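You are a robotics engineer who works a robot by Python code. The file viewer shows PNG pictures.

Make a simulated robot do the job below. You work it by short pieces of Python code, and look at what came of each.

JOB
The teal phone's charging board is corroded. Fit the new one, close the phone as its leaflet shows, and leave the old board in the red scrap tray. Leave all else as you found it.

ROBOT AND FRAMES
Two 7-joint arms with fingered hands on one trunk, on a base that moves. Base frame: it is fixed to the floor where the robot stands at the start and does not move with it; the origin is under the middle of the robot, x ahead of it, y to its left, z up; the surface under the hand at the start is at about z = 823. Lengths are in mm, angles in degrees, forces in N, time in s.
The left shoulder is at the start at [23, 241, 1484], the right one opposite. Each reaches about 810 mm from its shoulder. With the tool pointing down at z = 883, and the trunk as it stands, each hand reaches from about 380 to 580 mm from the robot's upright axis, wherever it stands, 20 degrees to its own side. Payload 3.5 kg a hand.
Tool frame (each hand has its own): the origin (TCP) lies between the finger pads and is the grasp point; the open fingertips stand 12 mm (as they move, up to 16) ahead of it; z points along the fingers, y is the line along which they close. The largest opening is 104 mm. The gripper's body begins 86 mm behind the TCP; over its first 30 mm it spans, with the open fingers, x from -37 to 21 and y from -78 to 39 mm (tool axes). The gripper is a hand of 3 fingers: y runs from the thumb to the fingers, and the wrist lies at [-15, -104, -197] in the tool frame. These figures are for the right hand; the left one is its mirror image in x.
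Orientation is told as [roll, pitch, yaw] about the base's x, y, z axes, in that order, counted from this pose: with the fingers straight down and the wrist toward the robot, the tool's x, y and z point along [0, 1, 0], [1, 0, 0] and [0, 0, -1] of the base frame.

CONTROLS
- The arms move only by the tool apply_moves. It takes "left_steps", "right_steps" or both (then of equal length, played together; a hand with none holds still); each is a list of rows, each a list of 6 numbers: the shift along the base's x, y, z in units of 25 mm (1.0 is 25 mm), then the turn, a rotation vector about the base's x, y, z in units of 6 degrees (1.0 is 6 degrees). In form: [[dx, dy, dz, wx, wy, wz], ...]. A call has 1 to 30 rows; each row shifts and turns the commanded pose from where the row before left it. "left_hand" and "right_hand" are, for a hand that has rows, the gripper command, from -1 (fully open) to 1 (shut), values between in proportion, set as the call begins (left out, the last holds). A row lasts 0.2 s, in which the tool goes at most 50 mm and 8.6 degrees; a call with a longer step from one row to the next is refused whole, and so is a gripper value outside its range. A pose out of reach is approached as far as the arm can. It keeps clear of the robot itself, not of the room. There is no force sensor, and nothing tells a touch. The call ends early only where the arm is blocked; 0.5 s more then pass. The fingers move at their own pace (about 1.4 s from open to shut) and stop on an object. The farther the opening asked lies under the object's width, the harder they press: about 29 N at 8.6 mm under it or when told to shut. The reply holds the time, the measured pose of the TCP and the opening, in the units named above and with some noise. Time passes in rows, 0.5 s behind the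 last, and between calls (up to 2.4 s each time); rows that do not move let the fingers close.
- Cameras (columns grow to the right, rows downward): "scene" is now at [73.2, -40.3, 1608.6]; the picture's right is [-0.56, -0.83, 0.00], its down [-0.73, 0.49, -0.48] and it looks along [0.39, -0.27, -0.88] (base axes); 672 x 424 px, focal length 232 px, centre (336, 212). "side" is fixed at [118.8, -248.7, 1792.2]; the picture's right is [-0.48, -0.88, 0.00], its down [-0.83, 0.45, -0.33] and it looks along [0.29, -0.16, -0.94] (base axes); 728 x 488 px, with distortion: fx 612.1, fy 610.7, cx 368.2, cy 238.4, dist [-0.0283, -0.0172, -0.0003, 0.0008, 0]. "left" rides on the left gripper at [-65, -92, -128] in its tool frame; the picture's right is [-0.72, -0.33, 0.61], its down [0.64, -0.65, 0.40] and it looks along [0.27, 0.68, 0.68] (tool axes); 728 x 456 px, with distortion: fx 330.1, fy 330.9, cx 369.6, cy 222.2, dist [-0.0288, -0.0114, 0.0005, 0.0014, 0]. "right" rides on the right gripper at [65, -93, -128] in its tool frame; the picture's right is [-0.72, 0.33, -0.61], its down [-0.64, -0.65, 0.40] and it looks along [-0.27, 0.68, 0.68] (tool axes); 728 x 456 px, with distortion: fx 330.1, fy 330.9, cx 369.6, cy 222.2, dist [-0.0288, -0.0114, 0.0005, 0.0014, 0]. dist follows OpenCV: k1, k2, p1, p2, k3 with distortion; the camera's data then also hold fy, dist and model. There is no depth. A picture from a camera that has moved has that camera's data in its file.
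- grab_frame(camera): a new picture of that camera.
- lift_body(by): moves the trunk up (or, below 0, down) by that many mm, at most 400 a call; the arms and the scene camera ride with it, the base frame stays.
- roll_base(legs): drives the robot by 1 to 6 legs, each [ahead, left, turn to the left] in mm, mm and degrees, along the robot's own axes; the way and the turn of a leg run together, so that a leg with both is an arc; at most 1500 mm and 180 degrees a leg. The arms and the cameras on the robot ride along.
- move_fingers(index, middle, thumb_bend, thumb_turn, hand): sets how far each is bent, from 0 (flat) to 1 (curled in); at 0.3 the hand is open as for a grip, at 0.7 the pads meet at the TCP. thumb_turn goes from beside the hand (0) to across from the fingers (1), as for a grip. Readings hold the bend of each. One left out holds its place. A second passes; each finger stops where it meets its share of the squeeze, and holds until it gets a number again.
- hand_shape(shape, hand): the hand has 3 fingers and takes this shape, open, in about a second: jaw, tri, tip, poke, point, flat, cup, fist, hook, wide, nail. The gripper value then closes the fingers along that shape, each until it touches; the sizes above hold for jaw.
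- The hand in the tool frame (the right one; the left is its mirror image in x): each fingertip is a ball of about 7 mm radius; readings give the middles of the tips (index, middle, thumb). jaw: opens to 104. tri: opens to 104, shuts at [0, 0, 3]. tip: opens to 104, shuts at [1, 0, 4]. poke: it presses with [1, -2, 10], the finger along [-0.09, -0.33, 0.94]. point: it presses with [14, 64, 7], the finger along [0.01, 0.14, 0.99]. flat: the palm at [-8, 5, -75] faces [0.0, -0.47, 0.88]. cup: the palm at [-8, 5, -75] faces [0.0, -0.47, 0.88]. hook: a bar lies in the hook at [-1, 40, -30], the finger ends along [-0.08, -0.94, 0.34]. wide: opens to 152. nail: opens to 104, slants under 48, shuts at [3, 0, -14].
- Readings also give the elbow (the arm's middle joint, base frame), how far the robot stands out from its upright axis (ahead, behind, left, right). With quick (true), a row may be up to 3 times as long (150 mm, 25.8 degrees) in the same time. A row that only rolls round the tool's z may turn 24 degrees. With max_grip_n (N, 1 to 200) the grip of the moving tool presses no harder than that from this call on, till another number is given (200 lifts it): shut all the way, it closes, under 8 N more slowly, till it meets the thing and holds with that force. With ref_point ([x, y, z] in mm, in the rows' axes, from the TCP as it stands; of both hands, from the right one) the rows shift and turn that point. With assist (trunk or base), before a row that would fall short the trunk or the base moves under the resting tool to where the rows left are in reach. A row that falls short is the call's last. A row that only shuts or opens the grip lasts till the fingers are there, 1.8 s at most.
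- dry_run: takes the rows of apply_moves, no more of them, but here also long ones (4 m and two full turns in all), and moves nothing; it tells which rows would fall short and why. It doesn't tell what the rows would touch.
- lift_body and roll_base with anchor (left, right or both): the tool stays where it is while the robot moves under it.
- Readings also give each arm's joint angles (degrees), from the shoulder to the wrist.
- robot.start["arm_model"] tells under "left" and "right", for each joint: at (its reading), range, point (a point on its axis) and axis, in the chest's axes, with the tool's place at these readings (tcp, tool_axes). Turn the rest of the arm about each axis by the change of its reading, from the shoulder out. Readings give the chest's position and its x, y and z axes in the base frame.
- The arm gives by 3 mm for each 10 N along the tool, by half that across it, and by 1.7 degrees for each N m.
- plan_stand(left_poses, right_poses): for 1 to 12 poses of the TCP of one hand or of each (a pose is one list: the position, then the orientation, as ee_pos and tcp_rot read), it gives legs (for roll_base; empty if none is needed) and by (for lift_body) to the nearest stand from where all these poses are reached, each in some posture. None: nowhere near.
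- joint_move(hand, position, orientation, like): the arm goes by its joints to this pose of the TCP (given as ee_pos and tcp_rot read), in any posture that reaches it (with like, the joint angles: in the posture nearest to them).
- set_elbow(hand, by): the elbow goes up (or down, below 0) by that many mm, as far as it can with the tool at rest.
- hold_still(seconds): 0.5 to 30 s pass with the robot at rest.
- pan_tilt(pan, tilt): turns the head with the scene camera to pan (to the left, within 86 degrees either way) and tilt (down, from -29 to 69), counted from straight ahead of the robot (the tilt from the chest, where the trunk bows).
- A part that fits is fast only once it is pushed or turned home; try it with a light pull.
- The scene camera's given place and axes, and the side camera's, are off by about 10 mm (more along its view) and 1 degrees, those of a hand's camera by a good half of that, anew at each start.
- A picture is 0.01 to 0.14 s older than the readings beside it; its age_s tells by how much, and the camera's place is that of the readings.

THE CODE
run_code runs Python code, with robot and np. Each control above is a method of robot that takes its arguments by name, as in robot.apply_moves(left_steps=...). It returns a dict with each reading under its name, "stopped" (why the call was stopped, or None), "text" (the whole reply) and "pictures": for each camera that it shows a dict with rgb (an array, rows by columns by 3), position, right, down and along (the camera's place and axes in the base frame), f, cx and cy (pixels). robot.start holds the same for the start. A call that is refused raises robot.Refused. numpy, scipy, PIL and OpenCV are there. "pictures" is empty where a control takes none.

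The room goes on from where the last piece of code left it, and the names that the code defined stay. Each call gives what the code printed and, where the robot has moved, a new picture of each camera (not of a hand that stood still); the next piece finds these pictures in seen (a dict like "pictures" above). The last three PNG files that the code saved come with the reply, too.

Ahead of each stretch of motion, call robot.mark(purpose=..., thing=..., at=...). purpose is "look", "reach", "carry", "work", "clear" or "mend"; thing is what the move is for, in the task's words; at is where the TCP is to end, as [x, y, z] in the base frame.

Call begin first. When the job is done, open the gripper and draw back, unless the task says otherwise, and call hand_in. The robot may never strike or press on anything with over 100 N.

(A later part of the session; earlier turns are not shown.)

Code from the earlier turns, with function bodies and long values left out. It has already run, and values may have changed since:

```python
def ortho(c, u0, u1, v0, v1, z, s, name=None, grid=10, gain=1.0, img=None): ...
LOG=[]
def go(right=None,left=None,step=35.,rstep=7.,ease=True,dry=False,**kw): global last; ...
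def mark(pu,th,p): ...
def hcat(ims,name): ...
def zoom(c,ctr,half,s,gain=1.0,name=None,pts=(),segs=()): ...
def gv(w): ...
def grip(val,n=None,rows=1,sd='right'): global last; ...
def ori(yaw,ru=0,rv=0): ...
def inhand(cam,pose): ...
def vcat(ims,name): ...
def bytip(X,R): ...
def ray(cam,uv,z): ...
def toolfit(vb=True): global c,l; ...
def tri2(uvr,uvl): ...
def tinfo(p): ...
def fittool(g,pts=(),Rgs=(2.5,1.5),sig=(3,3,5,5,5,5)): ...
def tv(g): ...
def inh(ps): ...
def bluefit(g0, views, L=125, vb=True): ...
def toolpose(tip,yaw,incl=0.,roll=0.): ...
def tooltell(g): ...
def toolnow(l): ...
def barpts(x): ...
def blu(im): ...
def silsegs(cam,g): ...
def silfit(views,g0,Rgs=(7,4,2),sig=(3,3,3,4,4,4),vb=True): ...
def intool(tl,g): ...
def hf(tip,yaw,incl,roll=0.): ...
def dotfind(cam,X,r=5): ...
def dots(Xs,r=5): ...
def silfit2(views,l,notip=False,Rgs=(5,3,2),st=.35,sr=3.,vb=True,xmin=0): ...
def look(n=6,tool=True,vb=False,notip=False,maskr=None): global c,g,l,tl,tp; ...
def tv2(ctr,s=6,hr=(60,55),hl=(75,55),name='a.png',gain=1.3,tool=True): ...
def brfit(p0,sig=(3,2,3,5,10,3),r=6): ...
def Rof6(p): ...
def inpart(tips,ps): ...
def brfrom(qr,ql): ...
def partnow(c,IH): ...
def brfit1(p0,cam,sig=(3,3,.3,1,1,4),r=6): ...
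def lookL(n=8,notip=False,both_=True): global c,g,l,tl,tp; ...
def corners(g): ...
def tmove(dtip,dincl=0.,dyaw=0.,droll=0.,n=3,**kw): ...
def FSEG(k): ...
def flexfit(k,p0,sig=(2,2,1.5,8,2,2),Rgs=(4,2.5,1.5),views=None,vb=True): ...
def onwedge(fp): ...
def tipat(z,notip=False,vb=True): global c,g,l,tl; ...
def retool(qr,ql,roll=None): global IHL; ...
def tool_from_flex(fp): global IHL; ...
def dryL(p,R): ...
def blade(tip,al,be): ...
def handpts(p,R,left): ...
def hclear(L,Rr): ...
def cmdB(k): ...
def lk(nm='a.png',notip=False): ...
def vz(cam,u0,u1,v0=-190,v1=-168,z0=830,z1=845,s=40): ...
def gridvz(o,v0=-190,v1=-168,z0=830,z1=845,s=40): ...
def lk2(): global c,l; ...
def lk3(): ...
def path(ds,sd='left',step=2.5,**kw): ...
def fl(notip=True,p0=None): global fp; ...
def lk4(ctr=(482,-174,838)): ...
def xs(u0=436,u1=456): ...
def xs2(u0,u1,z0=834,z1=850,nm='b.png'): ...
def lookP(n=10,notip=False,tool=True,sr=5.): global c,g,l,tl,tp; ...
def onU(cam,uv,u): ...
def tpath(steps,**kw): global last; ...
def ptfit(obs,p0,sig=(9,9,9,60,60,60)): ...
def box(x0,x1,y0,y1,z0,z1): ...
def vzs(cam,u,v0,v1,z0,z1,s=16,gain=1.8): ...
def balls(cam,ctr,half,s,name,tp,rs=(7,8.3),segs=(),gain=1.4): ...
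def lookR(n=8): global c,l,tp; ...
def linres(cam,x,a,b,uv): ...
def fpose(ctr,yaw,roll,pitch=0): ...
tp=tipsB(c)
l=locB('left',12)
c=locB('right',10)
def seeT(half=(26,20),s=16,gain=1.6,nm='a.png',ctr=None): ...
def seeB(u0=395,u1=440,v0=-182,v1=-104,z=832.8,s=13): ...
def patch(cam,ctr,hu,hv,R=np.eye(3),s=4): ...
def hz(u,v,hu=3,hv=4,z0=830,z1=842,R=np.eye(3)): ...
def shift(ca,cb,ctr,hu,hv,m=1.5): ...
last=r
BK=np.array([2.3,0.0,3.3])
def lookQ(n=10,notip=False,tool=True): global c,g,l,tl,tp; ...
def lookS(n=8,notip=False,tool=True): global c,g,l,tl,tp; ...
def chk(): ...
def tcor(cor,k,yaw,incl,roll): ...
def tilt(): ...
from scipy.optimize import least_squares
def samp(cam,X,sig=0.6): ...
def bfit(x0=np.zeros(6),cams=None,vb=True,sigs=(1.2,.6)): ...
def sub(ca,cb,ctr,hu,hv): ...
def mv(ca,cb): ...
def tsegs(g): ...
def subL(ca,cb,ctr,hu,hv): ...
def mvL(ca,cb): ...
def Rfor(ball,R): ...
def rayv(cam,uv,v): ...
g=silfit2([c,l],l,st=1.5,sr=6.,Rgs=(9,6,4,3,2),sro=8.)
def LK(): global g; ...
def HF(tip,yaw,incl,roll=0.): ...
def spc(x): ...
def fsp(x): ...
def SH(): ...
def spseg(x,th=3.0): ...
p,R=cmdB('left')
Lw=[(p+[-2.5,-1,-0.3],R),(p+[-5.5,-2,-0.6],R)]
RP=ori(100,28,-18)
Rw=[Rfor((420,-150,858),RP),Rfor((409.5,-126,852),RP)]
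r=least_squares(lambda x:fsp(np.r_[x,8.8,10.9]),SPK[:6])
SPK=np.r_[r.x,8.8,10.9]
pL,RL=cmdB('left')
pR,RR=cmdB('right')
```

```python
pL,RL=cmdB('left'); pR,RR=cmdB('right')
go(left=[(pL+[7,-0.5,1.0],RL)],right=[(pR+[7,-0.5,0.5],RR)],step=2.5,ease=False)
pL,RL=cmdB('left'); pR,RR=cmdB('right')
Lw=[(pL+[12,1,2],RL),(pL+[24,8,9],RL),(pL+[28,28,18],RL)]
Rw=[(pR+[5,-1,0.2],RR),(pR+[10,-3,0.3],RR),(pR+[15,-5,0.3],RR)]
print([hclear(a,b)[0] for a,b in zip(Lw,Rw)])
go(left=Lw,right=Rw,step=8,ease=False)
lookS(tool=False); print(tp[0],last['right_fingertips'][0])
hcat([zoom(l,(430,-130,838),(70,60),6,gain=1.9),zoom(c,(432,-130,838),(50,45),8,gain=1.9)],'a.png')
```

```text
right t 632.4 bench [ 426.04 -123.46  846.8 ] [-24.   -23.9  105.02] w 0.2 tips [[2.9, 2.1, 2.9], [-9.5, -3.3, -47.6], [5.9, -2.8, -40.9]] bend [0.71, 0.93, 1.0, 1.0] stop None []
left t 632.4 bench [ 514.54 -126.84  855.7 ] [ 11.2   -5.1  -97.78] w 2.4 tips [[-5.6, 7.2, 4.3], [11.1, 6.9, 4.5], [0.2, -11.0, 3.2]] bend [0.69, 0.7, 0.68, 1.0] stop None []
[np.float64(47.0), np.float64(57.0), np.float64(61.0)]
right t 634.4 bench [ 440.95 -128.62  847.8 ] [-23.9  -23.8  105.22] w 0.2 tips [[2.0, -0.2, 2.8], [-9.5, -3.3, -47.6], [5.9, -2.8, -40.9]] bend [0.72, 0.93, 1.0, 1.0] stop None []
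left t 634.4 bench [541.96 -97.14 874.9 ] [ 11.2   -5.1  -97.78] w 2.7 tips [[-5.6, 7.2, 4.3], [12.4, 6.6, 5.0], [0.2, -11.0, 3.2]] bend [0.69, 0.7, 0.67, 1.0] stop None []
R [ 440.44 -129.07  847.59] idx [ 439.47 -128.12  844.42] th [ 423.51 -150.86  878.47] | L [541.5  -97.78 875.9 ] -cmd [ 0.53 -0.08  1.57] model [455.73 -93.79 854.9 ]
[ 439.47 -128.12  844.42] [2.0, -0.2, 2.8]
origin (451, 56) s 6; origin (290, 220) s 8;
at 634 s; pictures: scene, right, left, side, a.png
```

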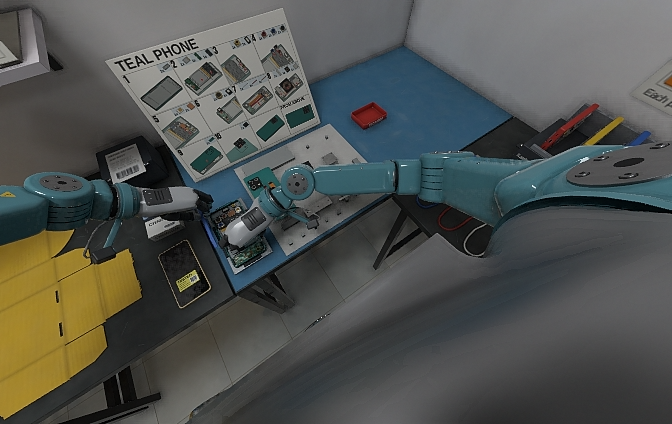

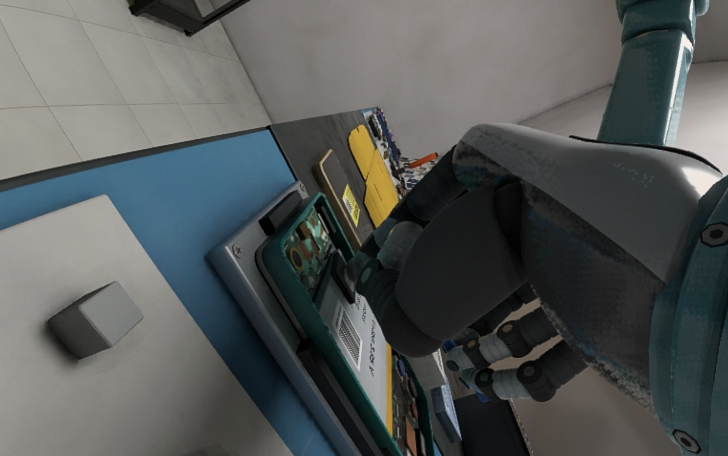

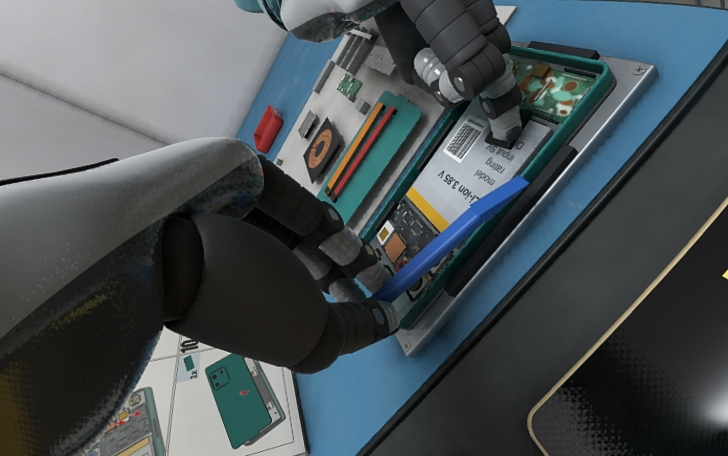

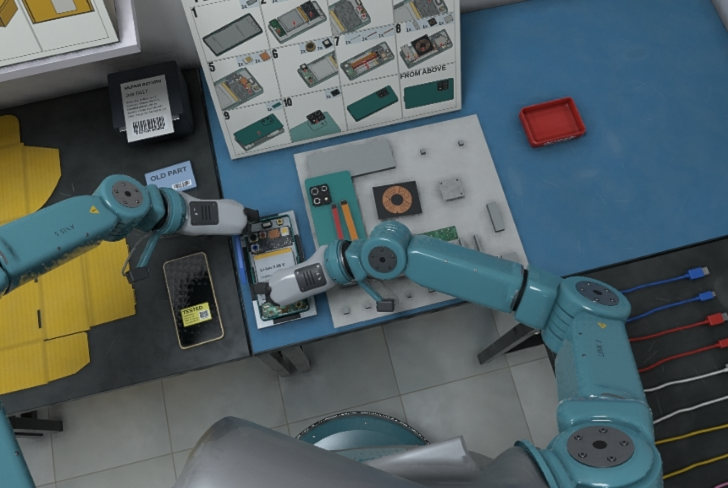

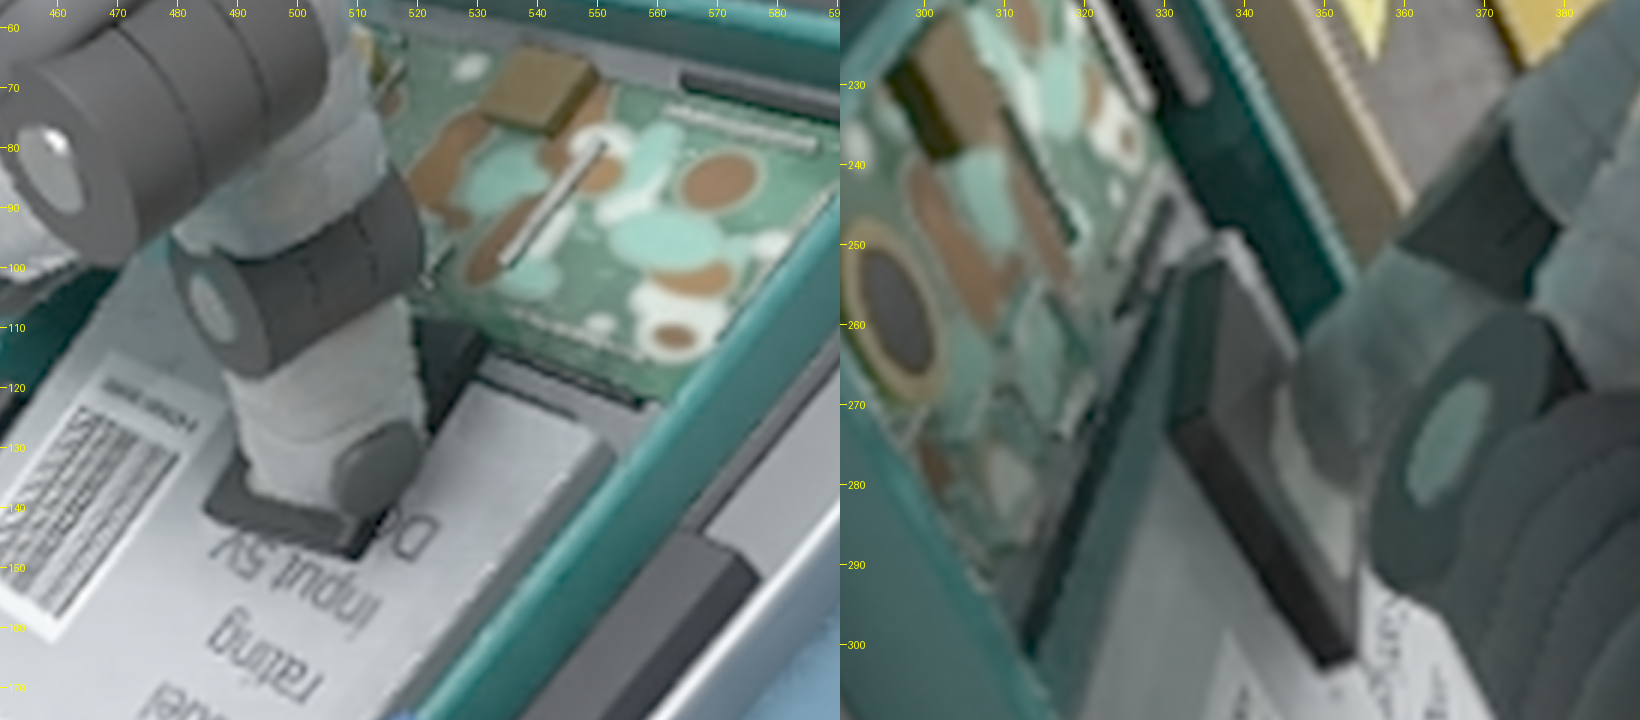

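```python
pL,RL=cmdB('left'); pR,RR=cmdB('right')
Lp=(np.array([520,-45,890.]),ori(-92,0,-8))
go(left=[Lp],right=[(pR+[8,-2,0],RR),(pR+[16,-4,0],RR)],step=12,ease=False)
mark('reach','speaker',(454,-138,870))
RN=ori(15)
print(hclear(Lp,(np.array([454,-138,850.]),RN)),hclear(Lp,(np.array([454,-138,829.]),RN)))
pR,RR=cmdB('right')
go(right=[(pR+[0,0,10],RR),(np.array([450,-145,885.]),ori(55,12,-8)),(np.array([452,-140,880.]),RN)],step=25,rstep=8)
last=robot.hand_shape(shape='nail',hand='right'); LOG.append(last)
lookS(tool=False)
hcat([zoom(l,(452,-138,838),(40,36),10,gain=1.9),zoom(c,(452,-138,838),(40,36),10,gain=1.9)],'a.png')
```

```text
right t 636.0 bench [ 458.65 -133.35  848.6 ] [-23.9  -23.9  105.12] w 0.2 tips [[4.3, -9.8, -2.1], [-9.5, -3.3, -47.6], [5.9, -2.8, -40.9]] bend [0.75, 0.93, 1.0, 1.0] stop None []
left t 636.0 bench [519.71 -44.69 890.2 ] [  8.     0.5  -91.98] w 2.4 tips [[-5.6, 7.2, 4.3], [11.2, 7.5, 4.7], [0.2, -11.0, 3.2]] bend [0.69, 0.69, 0.68, 1.0] stop None []
(np.float64(18.0), (np.int64(1), np.int64(1)), array([513., -80., 929.]), array([ 488., -129.,  890.])) (np.float64(19.0), (np.int64(1), np.int64(3)), array([513., -80., 929.]), array([ 466., -143.,  929.]))
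right t 638.9 bench [ 452.97 -136.92  880.1 ] [-0.1  -0.1  14.82] w 0.2 tips [[3.2, 0.5, 3.4], [-9.5, -3.3, -47.6], [5.9, -2.8, -40.9]] bend [0.71, 0.93, 1.0, 1.0] stop None []
R [ 452.95 -138.68  879.43] idx [ 506.47 -123.95  876.69] th [ 398.57 -152.83  876.36] | L [520.09 -44.22 890.8 ] -cmd [0.09 0.78 0.8 ] model [433.36 -46.49 873.88]
origin (394, 109) s 10; origin (281, 257) s 10;
at 640 s; pictures: scene, right, left, side, a.png
```

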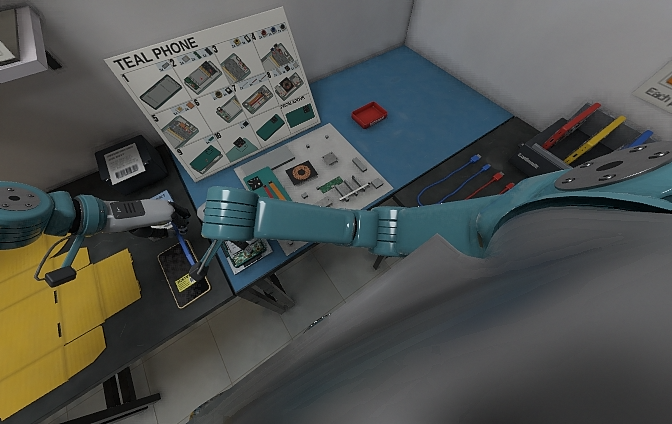

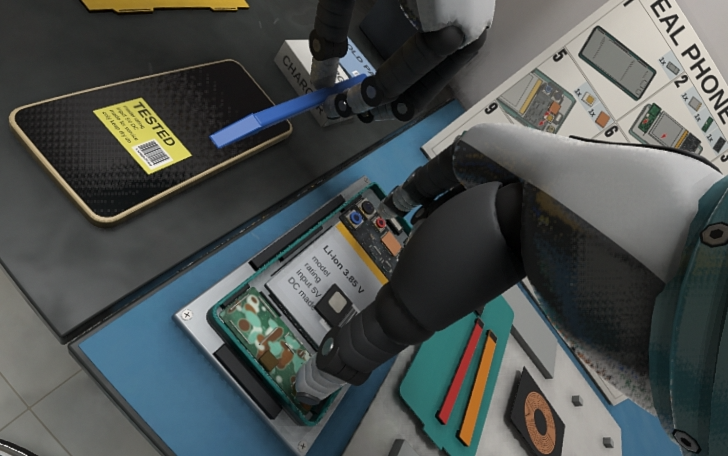

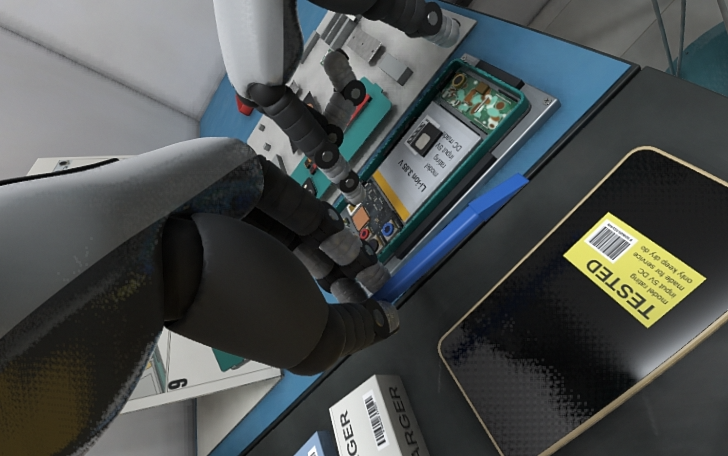

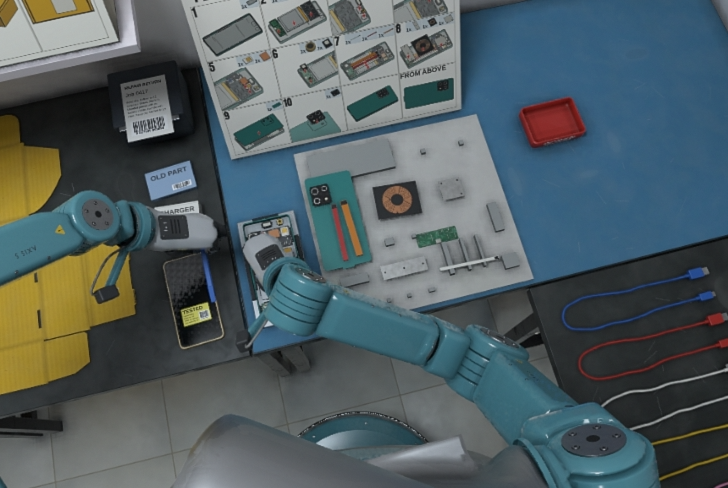

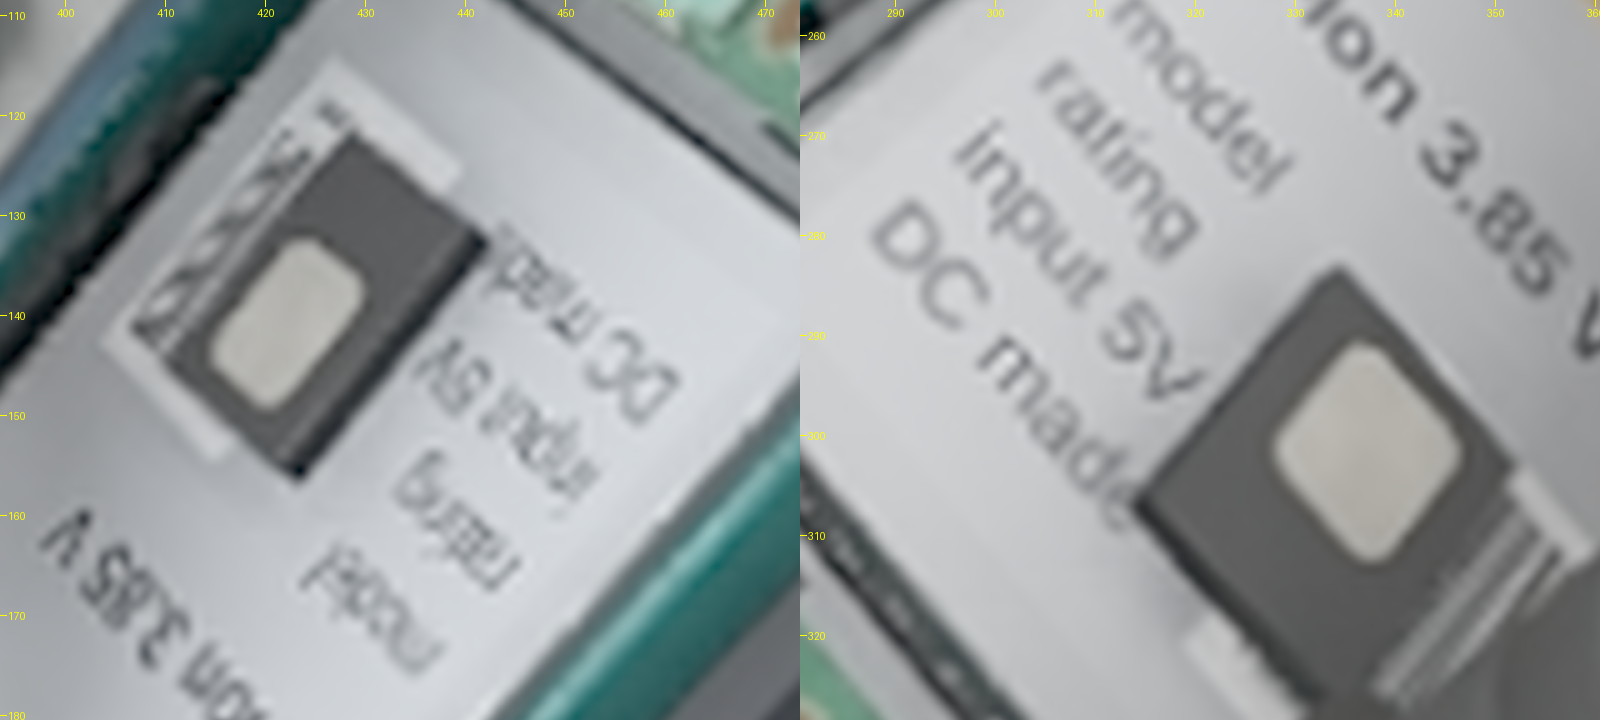

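```python
obs=[(l,[(428.7,121.7),(441.3,131.5),(422.5,155.3),(410.5,145.7)],[0,1,2,3]),(c,[(314.0,306.3),(334.5,282.8),(352,303.3)],[1,2,3])]
r=least_squares(lambda x:fsp(np.r_[x,8.8,10.9]),[454,-148,839,-88,0,0]); SPK=np.r_[r.x,8.8,10.9]; print(r.x.round(2),r.fun.round(1)); print(spc(SPK).round(1))
vcat([ortho(c,392,432,-182,-102,832.7,14,grid=5,gain=1.6),ortho(l,392,432,-182,-102,832.7,14,grid=5,gain=1.6)],'b.png')
sd=robot.grab_frame(camera='side')['pictures']['side']
ortho(sd,355,680,-555,-205,832,3.6,name='c.png',grid=20,gain=1.2)
print(last['right_fingertips'],last['right_width'])
```

```text
[ 453.11 -148.74  838.61  -87.39   -0.05    0.11] [ 0.3 -0.   0.3 -0.4 -0.8  0.6 -0.1 -0.2  0.3  0.1 -0.4  0.2 -0.1 -0.1]
[[ 442.6 -158.   838.6]
 [ 441.8 -140.4  838.6]
 [ 463.6 -139.4  838.6]
 [ 464.4 -157.   838.6]]
[[0.5, 55.5, 2.9], [-9.5, -3.3, -47.6], [0.3, -56.2, 2.9]] 95.0
at 640 s; pictures: b.png, c.png
```

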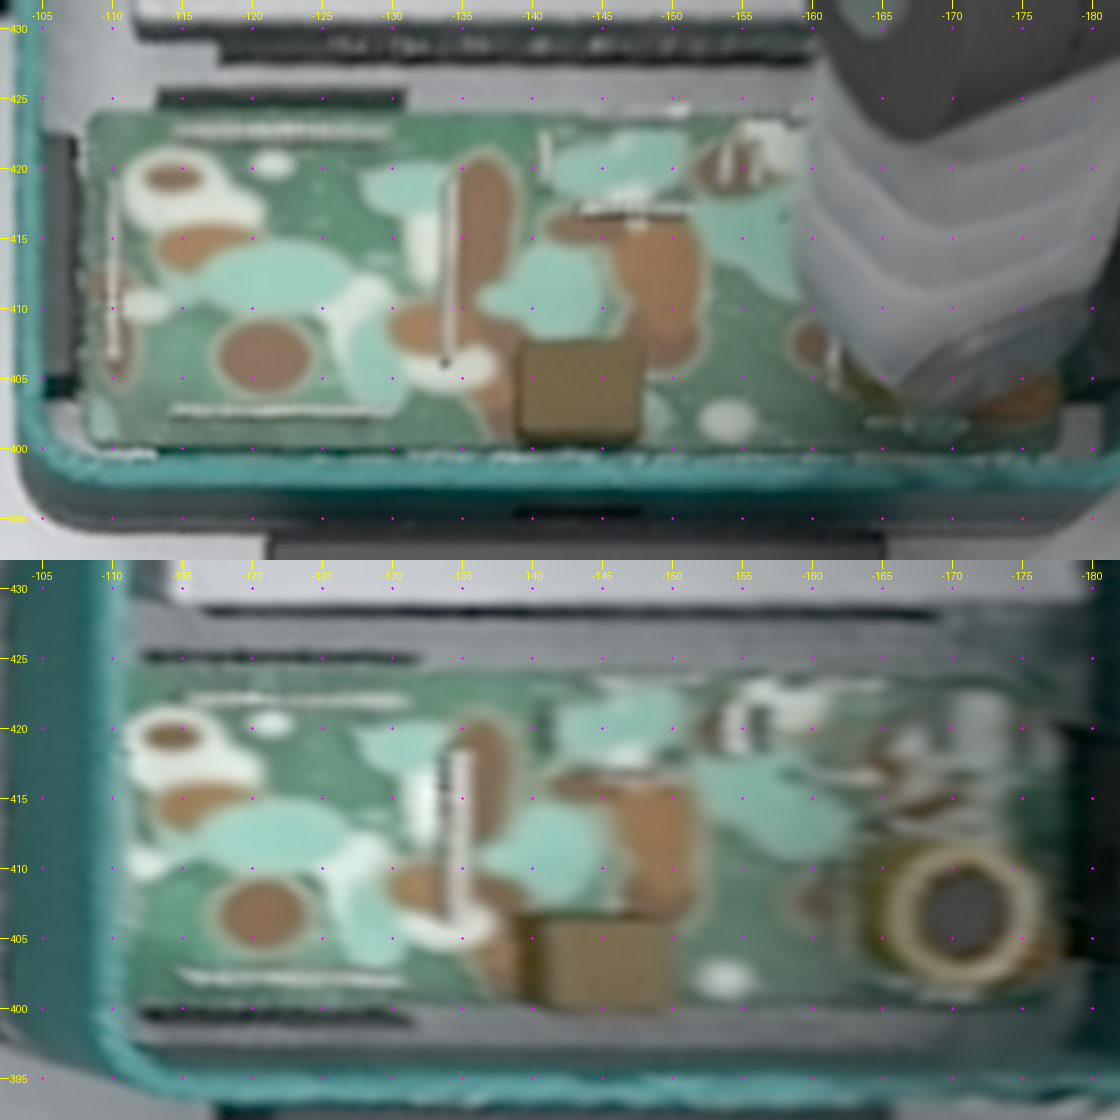

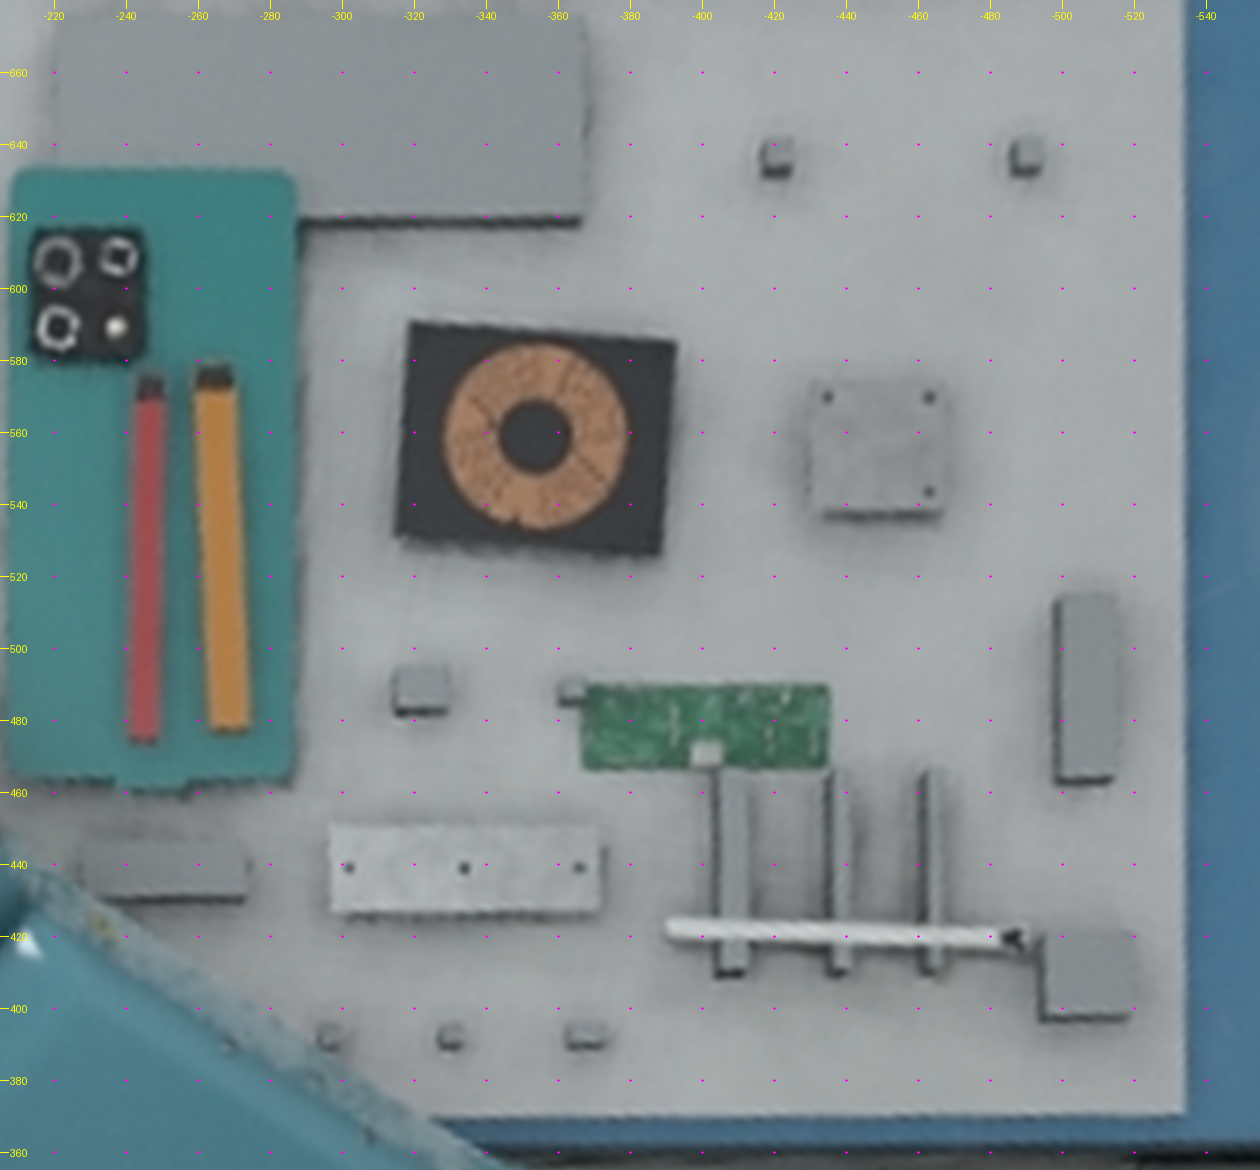

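```python
RN=ori(2.6)
P=np.array([453.1,-148.7,0])-RN@[2.5,0,0]+[0,0,838.]
mark('reach','speaker',P-[0,0,8])
go(right=[(P+[0,0,12],RN),(P,RN)],step=8,right_hand=gv(32),ease=False)
lookS(tool=False); print(last['right_fingertips'],'mid',(tp[0]+tp[2])/2, c['tcp']-cmdB('right')[0])
hcat([balls(l,(453,-148,842),(60,50),7,None,tp,gain=1.6,segs=spseg(SPK,2.8)),balls(c,(453,-148,842),(60,50),7,None,tp,gain=1.6,segs=spseg(SPK,2.8))],'a.png')
```

```text
right t 641.6 bench [ 454.5  -150.89  835.1 ] [ 0.1  -0.1   2.52] w 38.8 tips [[2.2, 25.7, -13.7], [-9.5, -3.3, -47.6], [2.2, -25.0, -15.1]] bend [0.66, 0.93, 0.43, 1.0] stop None []
R [ 453.57 -150.28  836.48] idx [ 479.13 -146.9   850.18] th [ 428.48 -149.15  851.56] | L [520.05 -44.39 890.78] -cmd [0.05 0.61 0.78] model [433.32 -46.62 873.86]
[[2.2, 25.7, -13.7], [-9.5, -3.3, -47.6], [2.2, -25.0, -15.1]] mid [ 453.81 -148.03  850.87] [ 0.35  0.91 -1.52]
origin (363, 87) s 7; origin (307, 216) s 7;
at 642 s; pictures: scene, right, side, a.png
```

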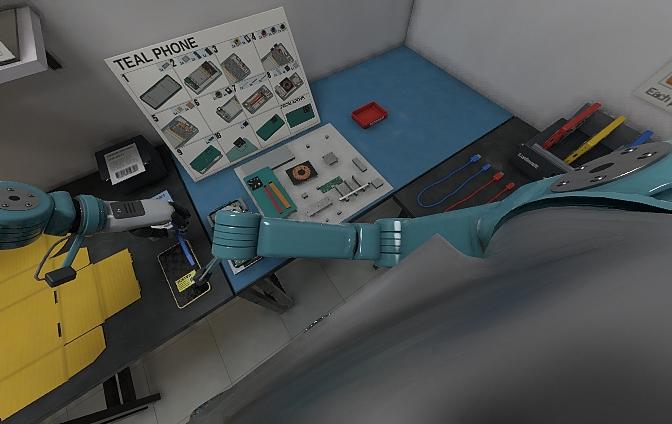

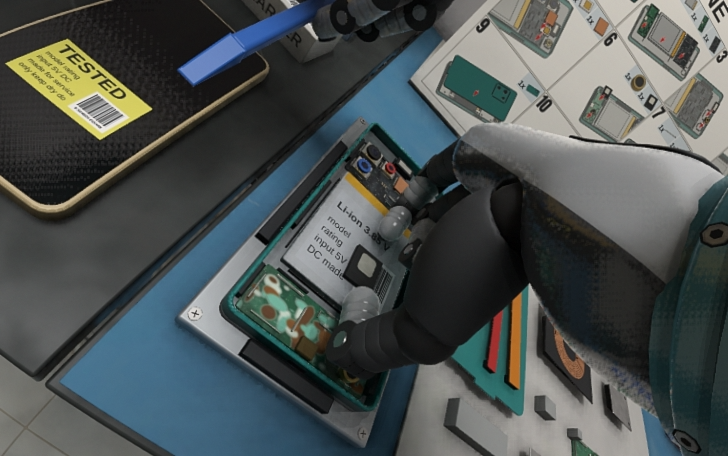

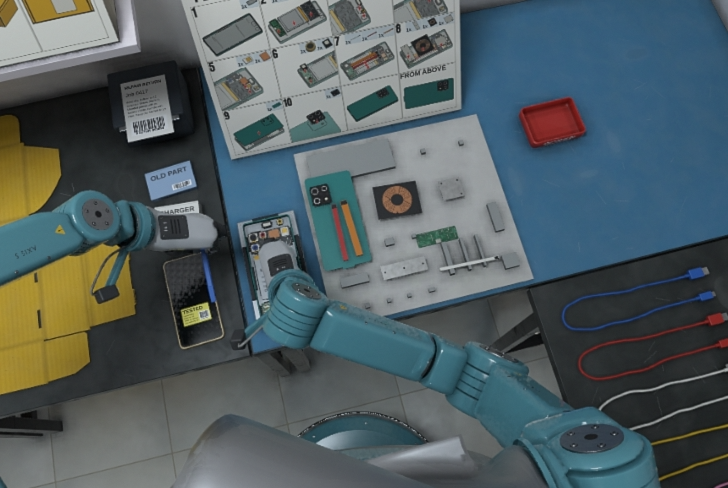

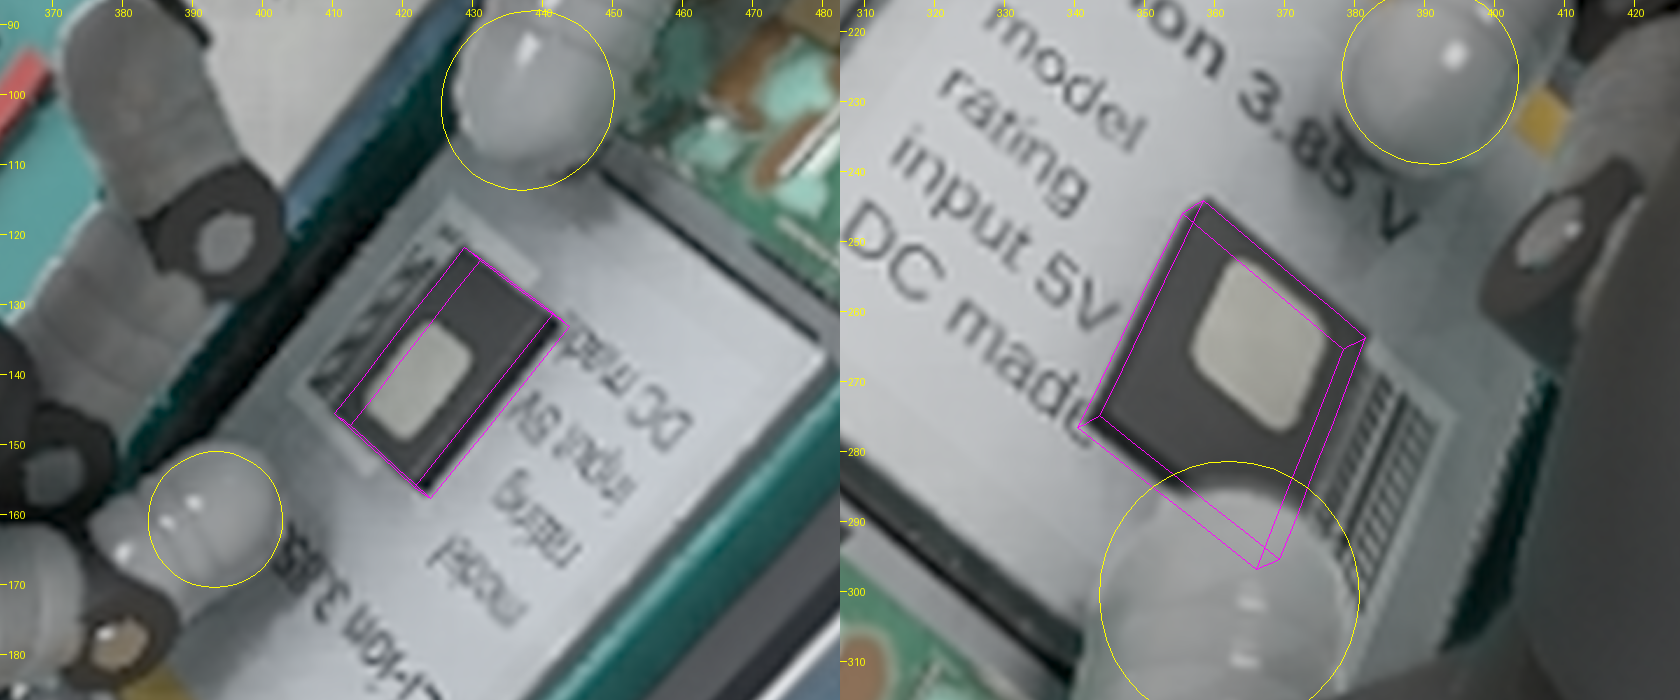

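```python
path([(-0.4,-0.6,-4.5),(0,0,-2.3)],sd='right',step=5)
grip(1,n=5,rows=6)
lookS(tool=False); print(last['right_fingertips'],last['right_width'],last['left_width'])
hcat([balls(l,(453,-148,840),(45,40),9,None,tp,gain=1.6,segs=spseg(SPK,2.8)),balls(c,(453,-148,840),(50,45),8,None,tp,gain=1.6,segs=spseg(SPK,2.8))],'a.png')
```

```text
right t 642.5 bench [ 453.87 -149.3   829.3 ] [-0.1  -0.1   2.62] w 32.2 tips [[2.2, 23.5, -13.9], [-9.5, -3.3, -47.6], [0.9, -24.4, -14.4]] bend [0.7, 0.93, 0.5, 1.0] stop None []
right t 644.7 bench [ 453.31 -149.14  829.9 ] [ 0.   -0.1   2.62] w 16.4 tips [[2.7, 15.0, -12.9], [-8.1, -2.8, -55.8], [3.4, -17.9, -14.4]] bend [0.73, 0.99, 0.5, 1.0] stop None []
R [ 453.76 -149.85  830.89] idx [ 468.61 -146.47  843.81] th [ 435.71 -147.24  845.26] | L [519.98 -44.3  890.83] -cmd [-0.02  0.7   0.83] model [433.26 -46.56 873.92]
[[2.7, 15.0, -12.9], [-8.1, -2.8, -55.8], [3.4, -17.9, -14.4]] 16.4 3.1
origin (380, 98) s 9; origin (321, 220) s 8;
at 645 s; pictures: scene, right, side, a.png
```

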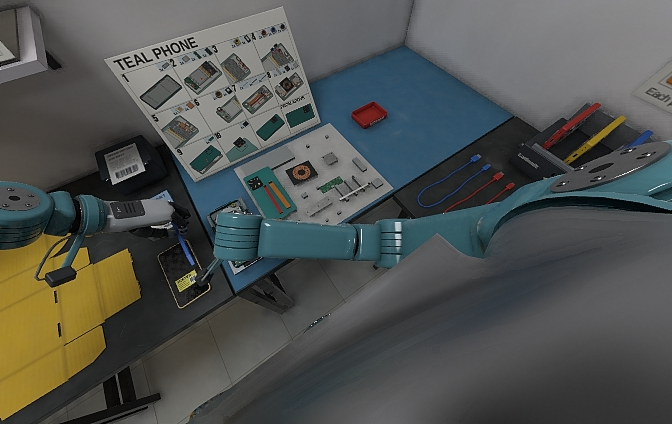

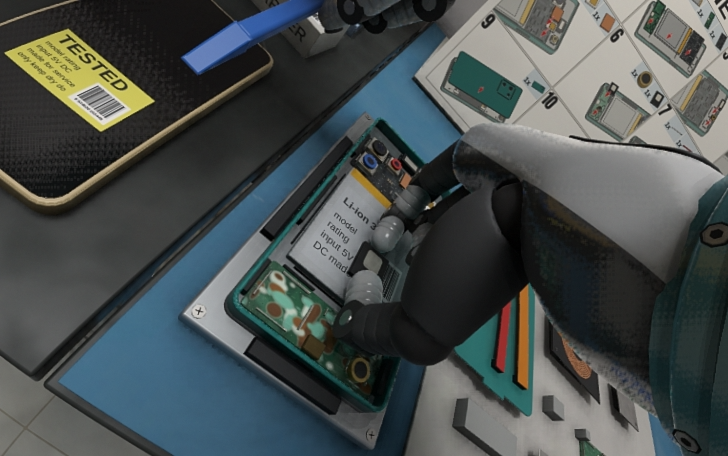

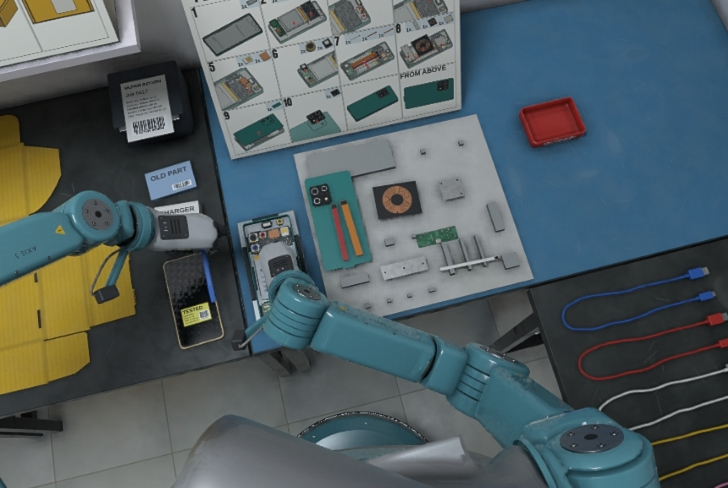

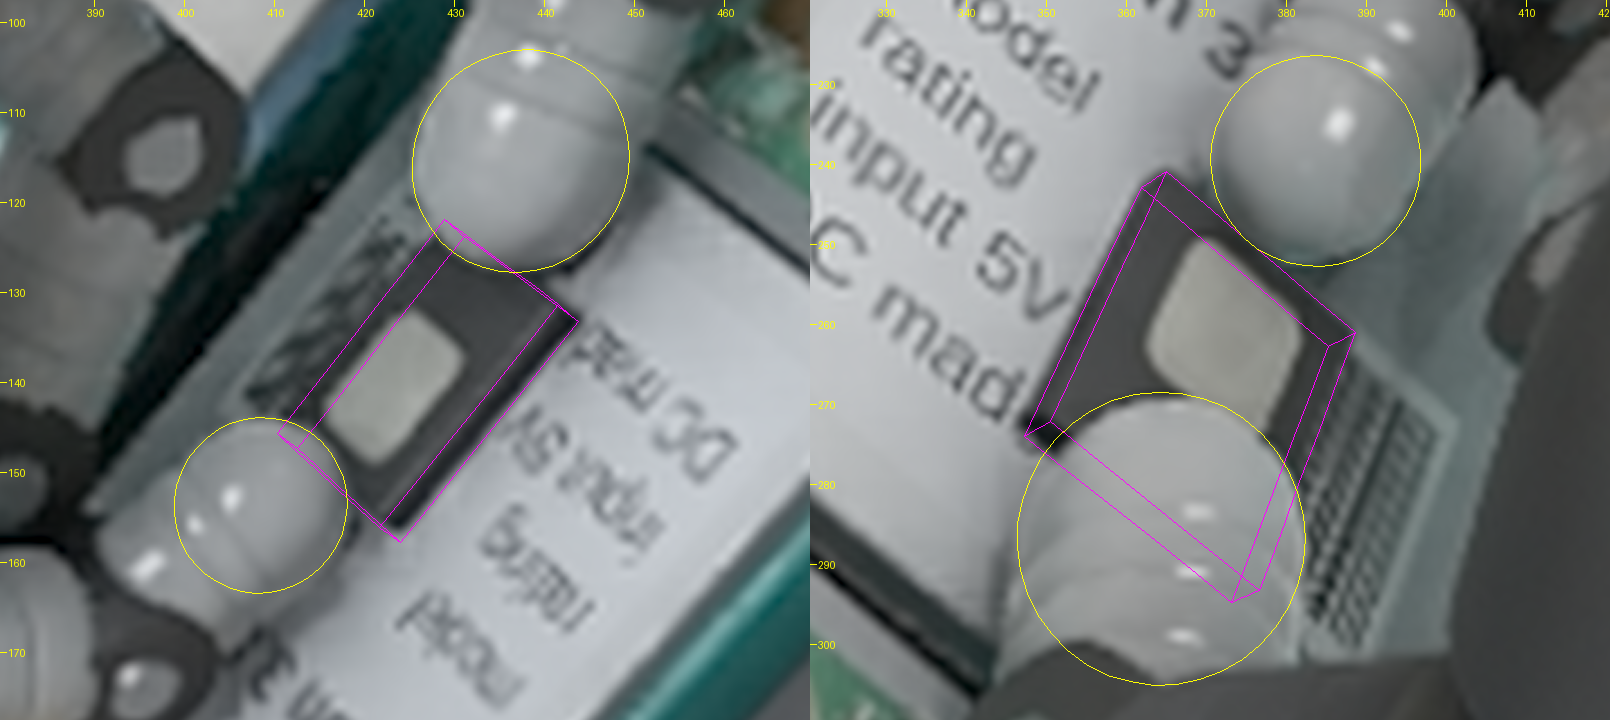

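```python
SPH=(c['Rt'].T@(SPK[:3]-c['tcp'])); SPK0=SPK.copy(); c0=c; print(SPH)
mark('carry','speaker',(477,-335,828))
path([(0,0,8),(0,0,8)],sd='right',step=8)
lookS(tool=False); print(last['right_fingertips'],last['right_width'])
SPK[:3]=c['tcp']+c['Rt']@SPH
hcat([zoom(l,SPK[:3],(40,36),10,gain=1.6,segs=spseg(SPK,2.8)),zoom(c,SPK[:3],(44,40),9,gain=1.6,segs=spseg(SPK,2.8))],'a.png')
```

```text
[ 1.14 -0.59 -7.73]
right t 645.5 bench [ 454.31 -149.39  845.  ] [ 0.   -0.1   2.62] w 16.3 tips [[2.7, 15.0, -12.9], [-9.0, -2.6, -57.6], [2.7, -17.4, -13.8]] bend [0.73, 0.99, 0.5, 1.0] stop None []
R [ 453.58 -149.75  846.07] idx [ 468.43 -146.37  858.98] th [ 436.06 -147.82  859.85] | L [520.11 -44.3  890.78] -cmd [0.11 0.7  0.78] model [433.39 -46.57 873.86]
[[2.7, 15.0, -12.9], [-9.0, -2.6, -57.6], [2.7, -17.4, -13.8]] 16.3
origin (373, 92) s 10; origin (327, 226) s 9;
at 646 s; pictures: scene, right, side, a.png
```

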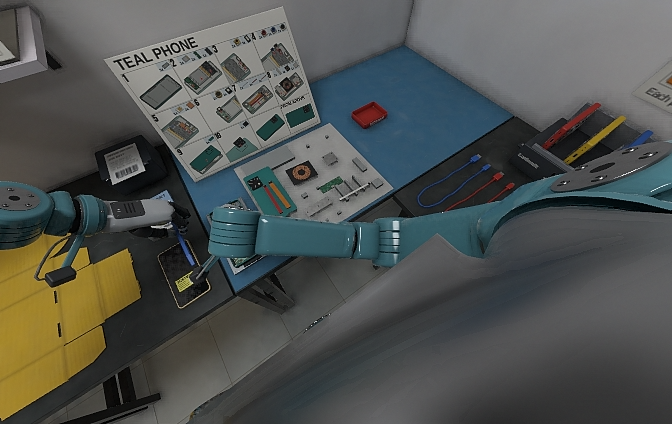

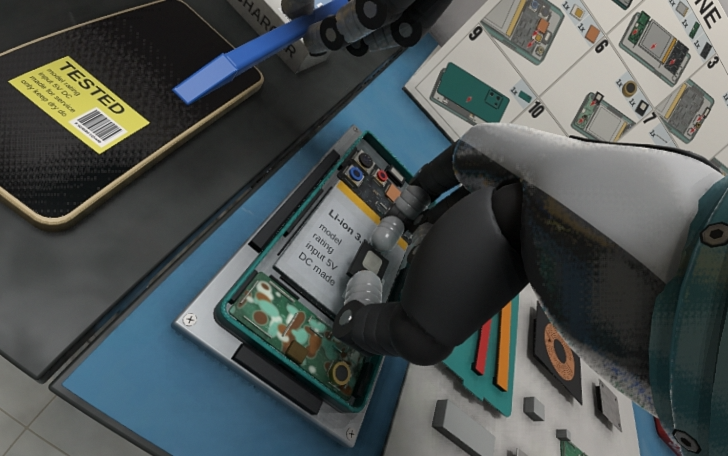

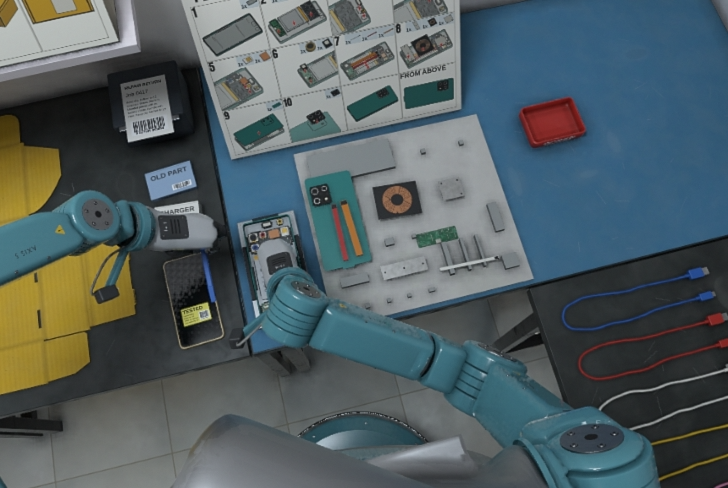

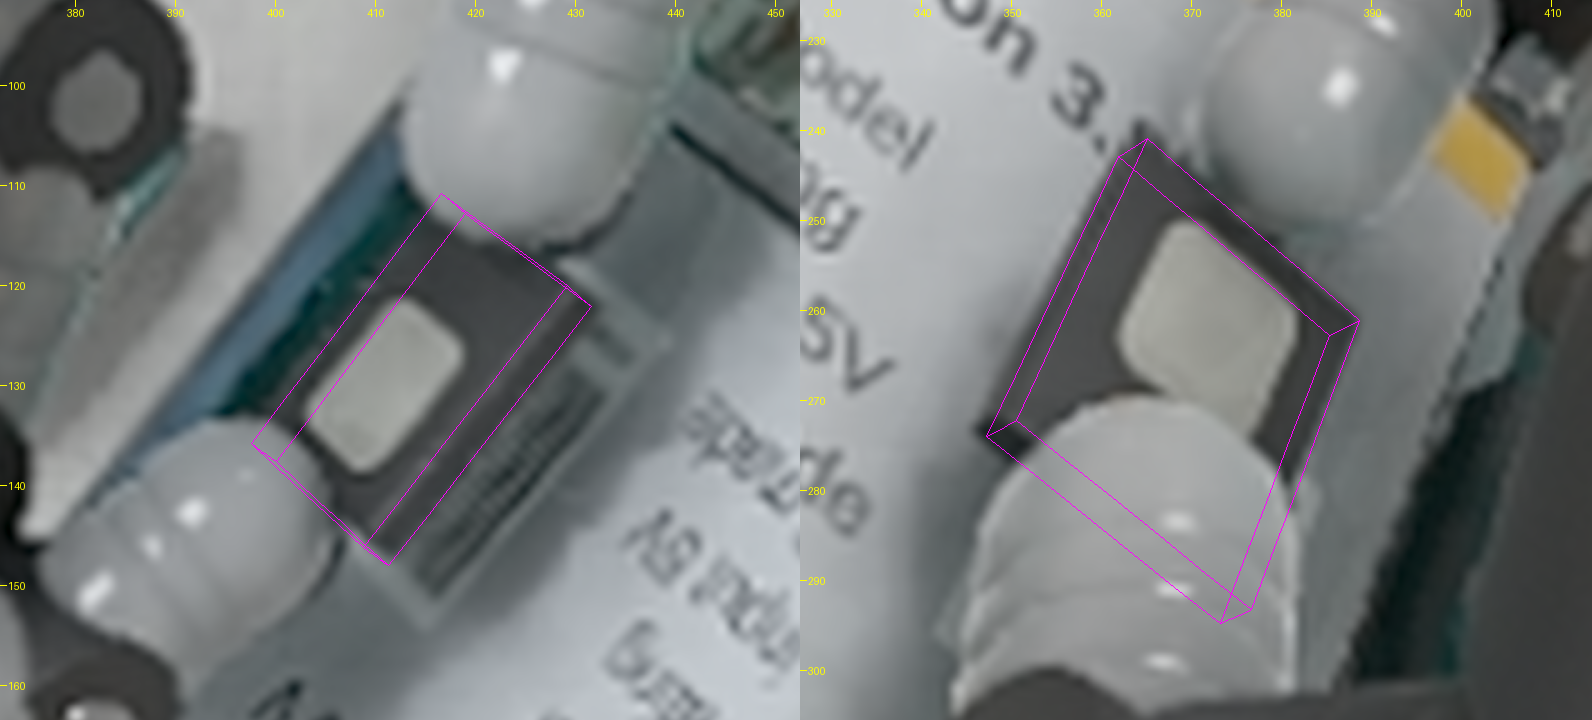

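```python
R9=ori(90); Ps=np.array([477,-335.5,835.0])-R9@SPH; print(Ps)
go(right=[(np.array([458,-175,862.]),ori(12)),(Ps+[0,25,28],ori(78)),(Ps+[0,0,9],R9)],step=35,rstep=8)
lookS(tool=False); print(last['right_fingertips'],last['right_width'])
SPK[:3]=c['tcp']+c['Rt']@SPH; SPK[3]=0; print(SPK[:3])
hcat([zoom(c,SPK[:3],(70,60),6,gain=1.6,segs=spseg(SPK,2.8)+box(471,483,-343,-328,832.2) if False else spseg(SPK,2.8)),ortho(c,455,500,-360,-312,832.2,15,grid=5,gain=1.4)],'a.png')
```

```text
[ 478.14 -334.91  827.27]
right t 648.5 bench [ 479.68 -332.91  834.9 ] [ 0.1  -0.4  90.02] w 16.0 tips [[2.7, 15.0, -12.9], [-9.0, -2.6, -57.6], [2.1, -17.2, -13.6]] bend [0.73, 0.99, 0.5, 1.0] stop None []
R [ 480.25 -333.04  835.21] idx [ 477.61 -318.12  848.22] th [ 478.13 -350.33  848.69] | L [520.17 -44.33 890.79] -cmd [0.17 0.67 0.79] model [433.44 -46.59 873.89]
[[2.7, 15.0, -12.9], [-9.0, -2.6, -57.6], [2.1, -17.2, -13.6]] 16.0
[ 479.13 -333.68  842.94]
origin (301, 206) s 6;
at 649 s; pictures: scene, right, side, a.png
```

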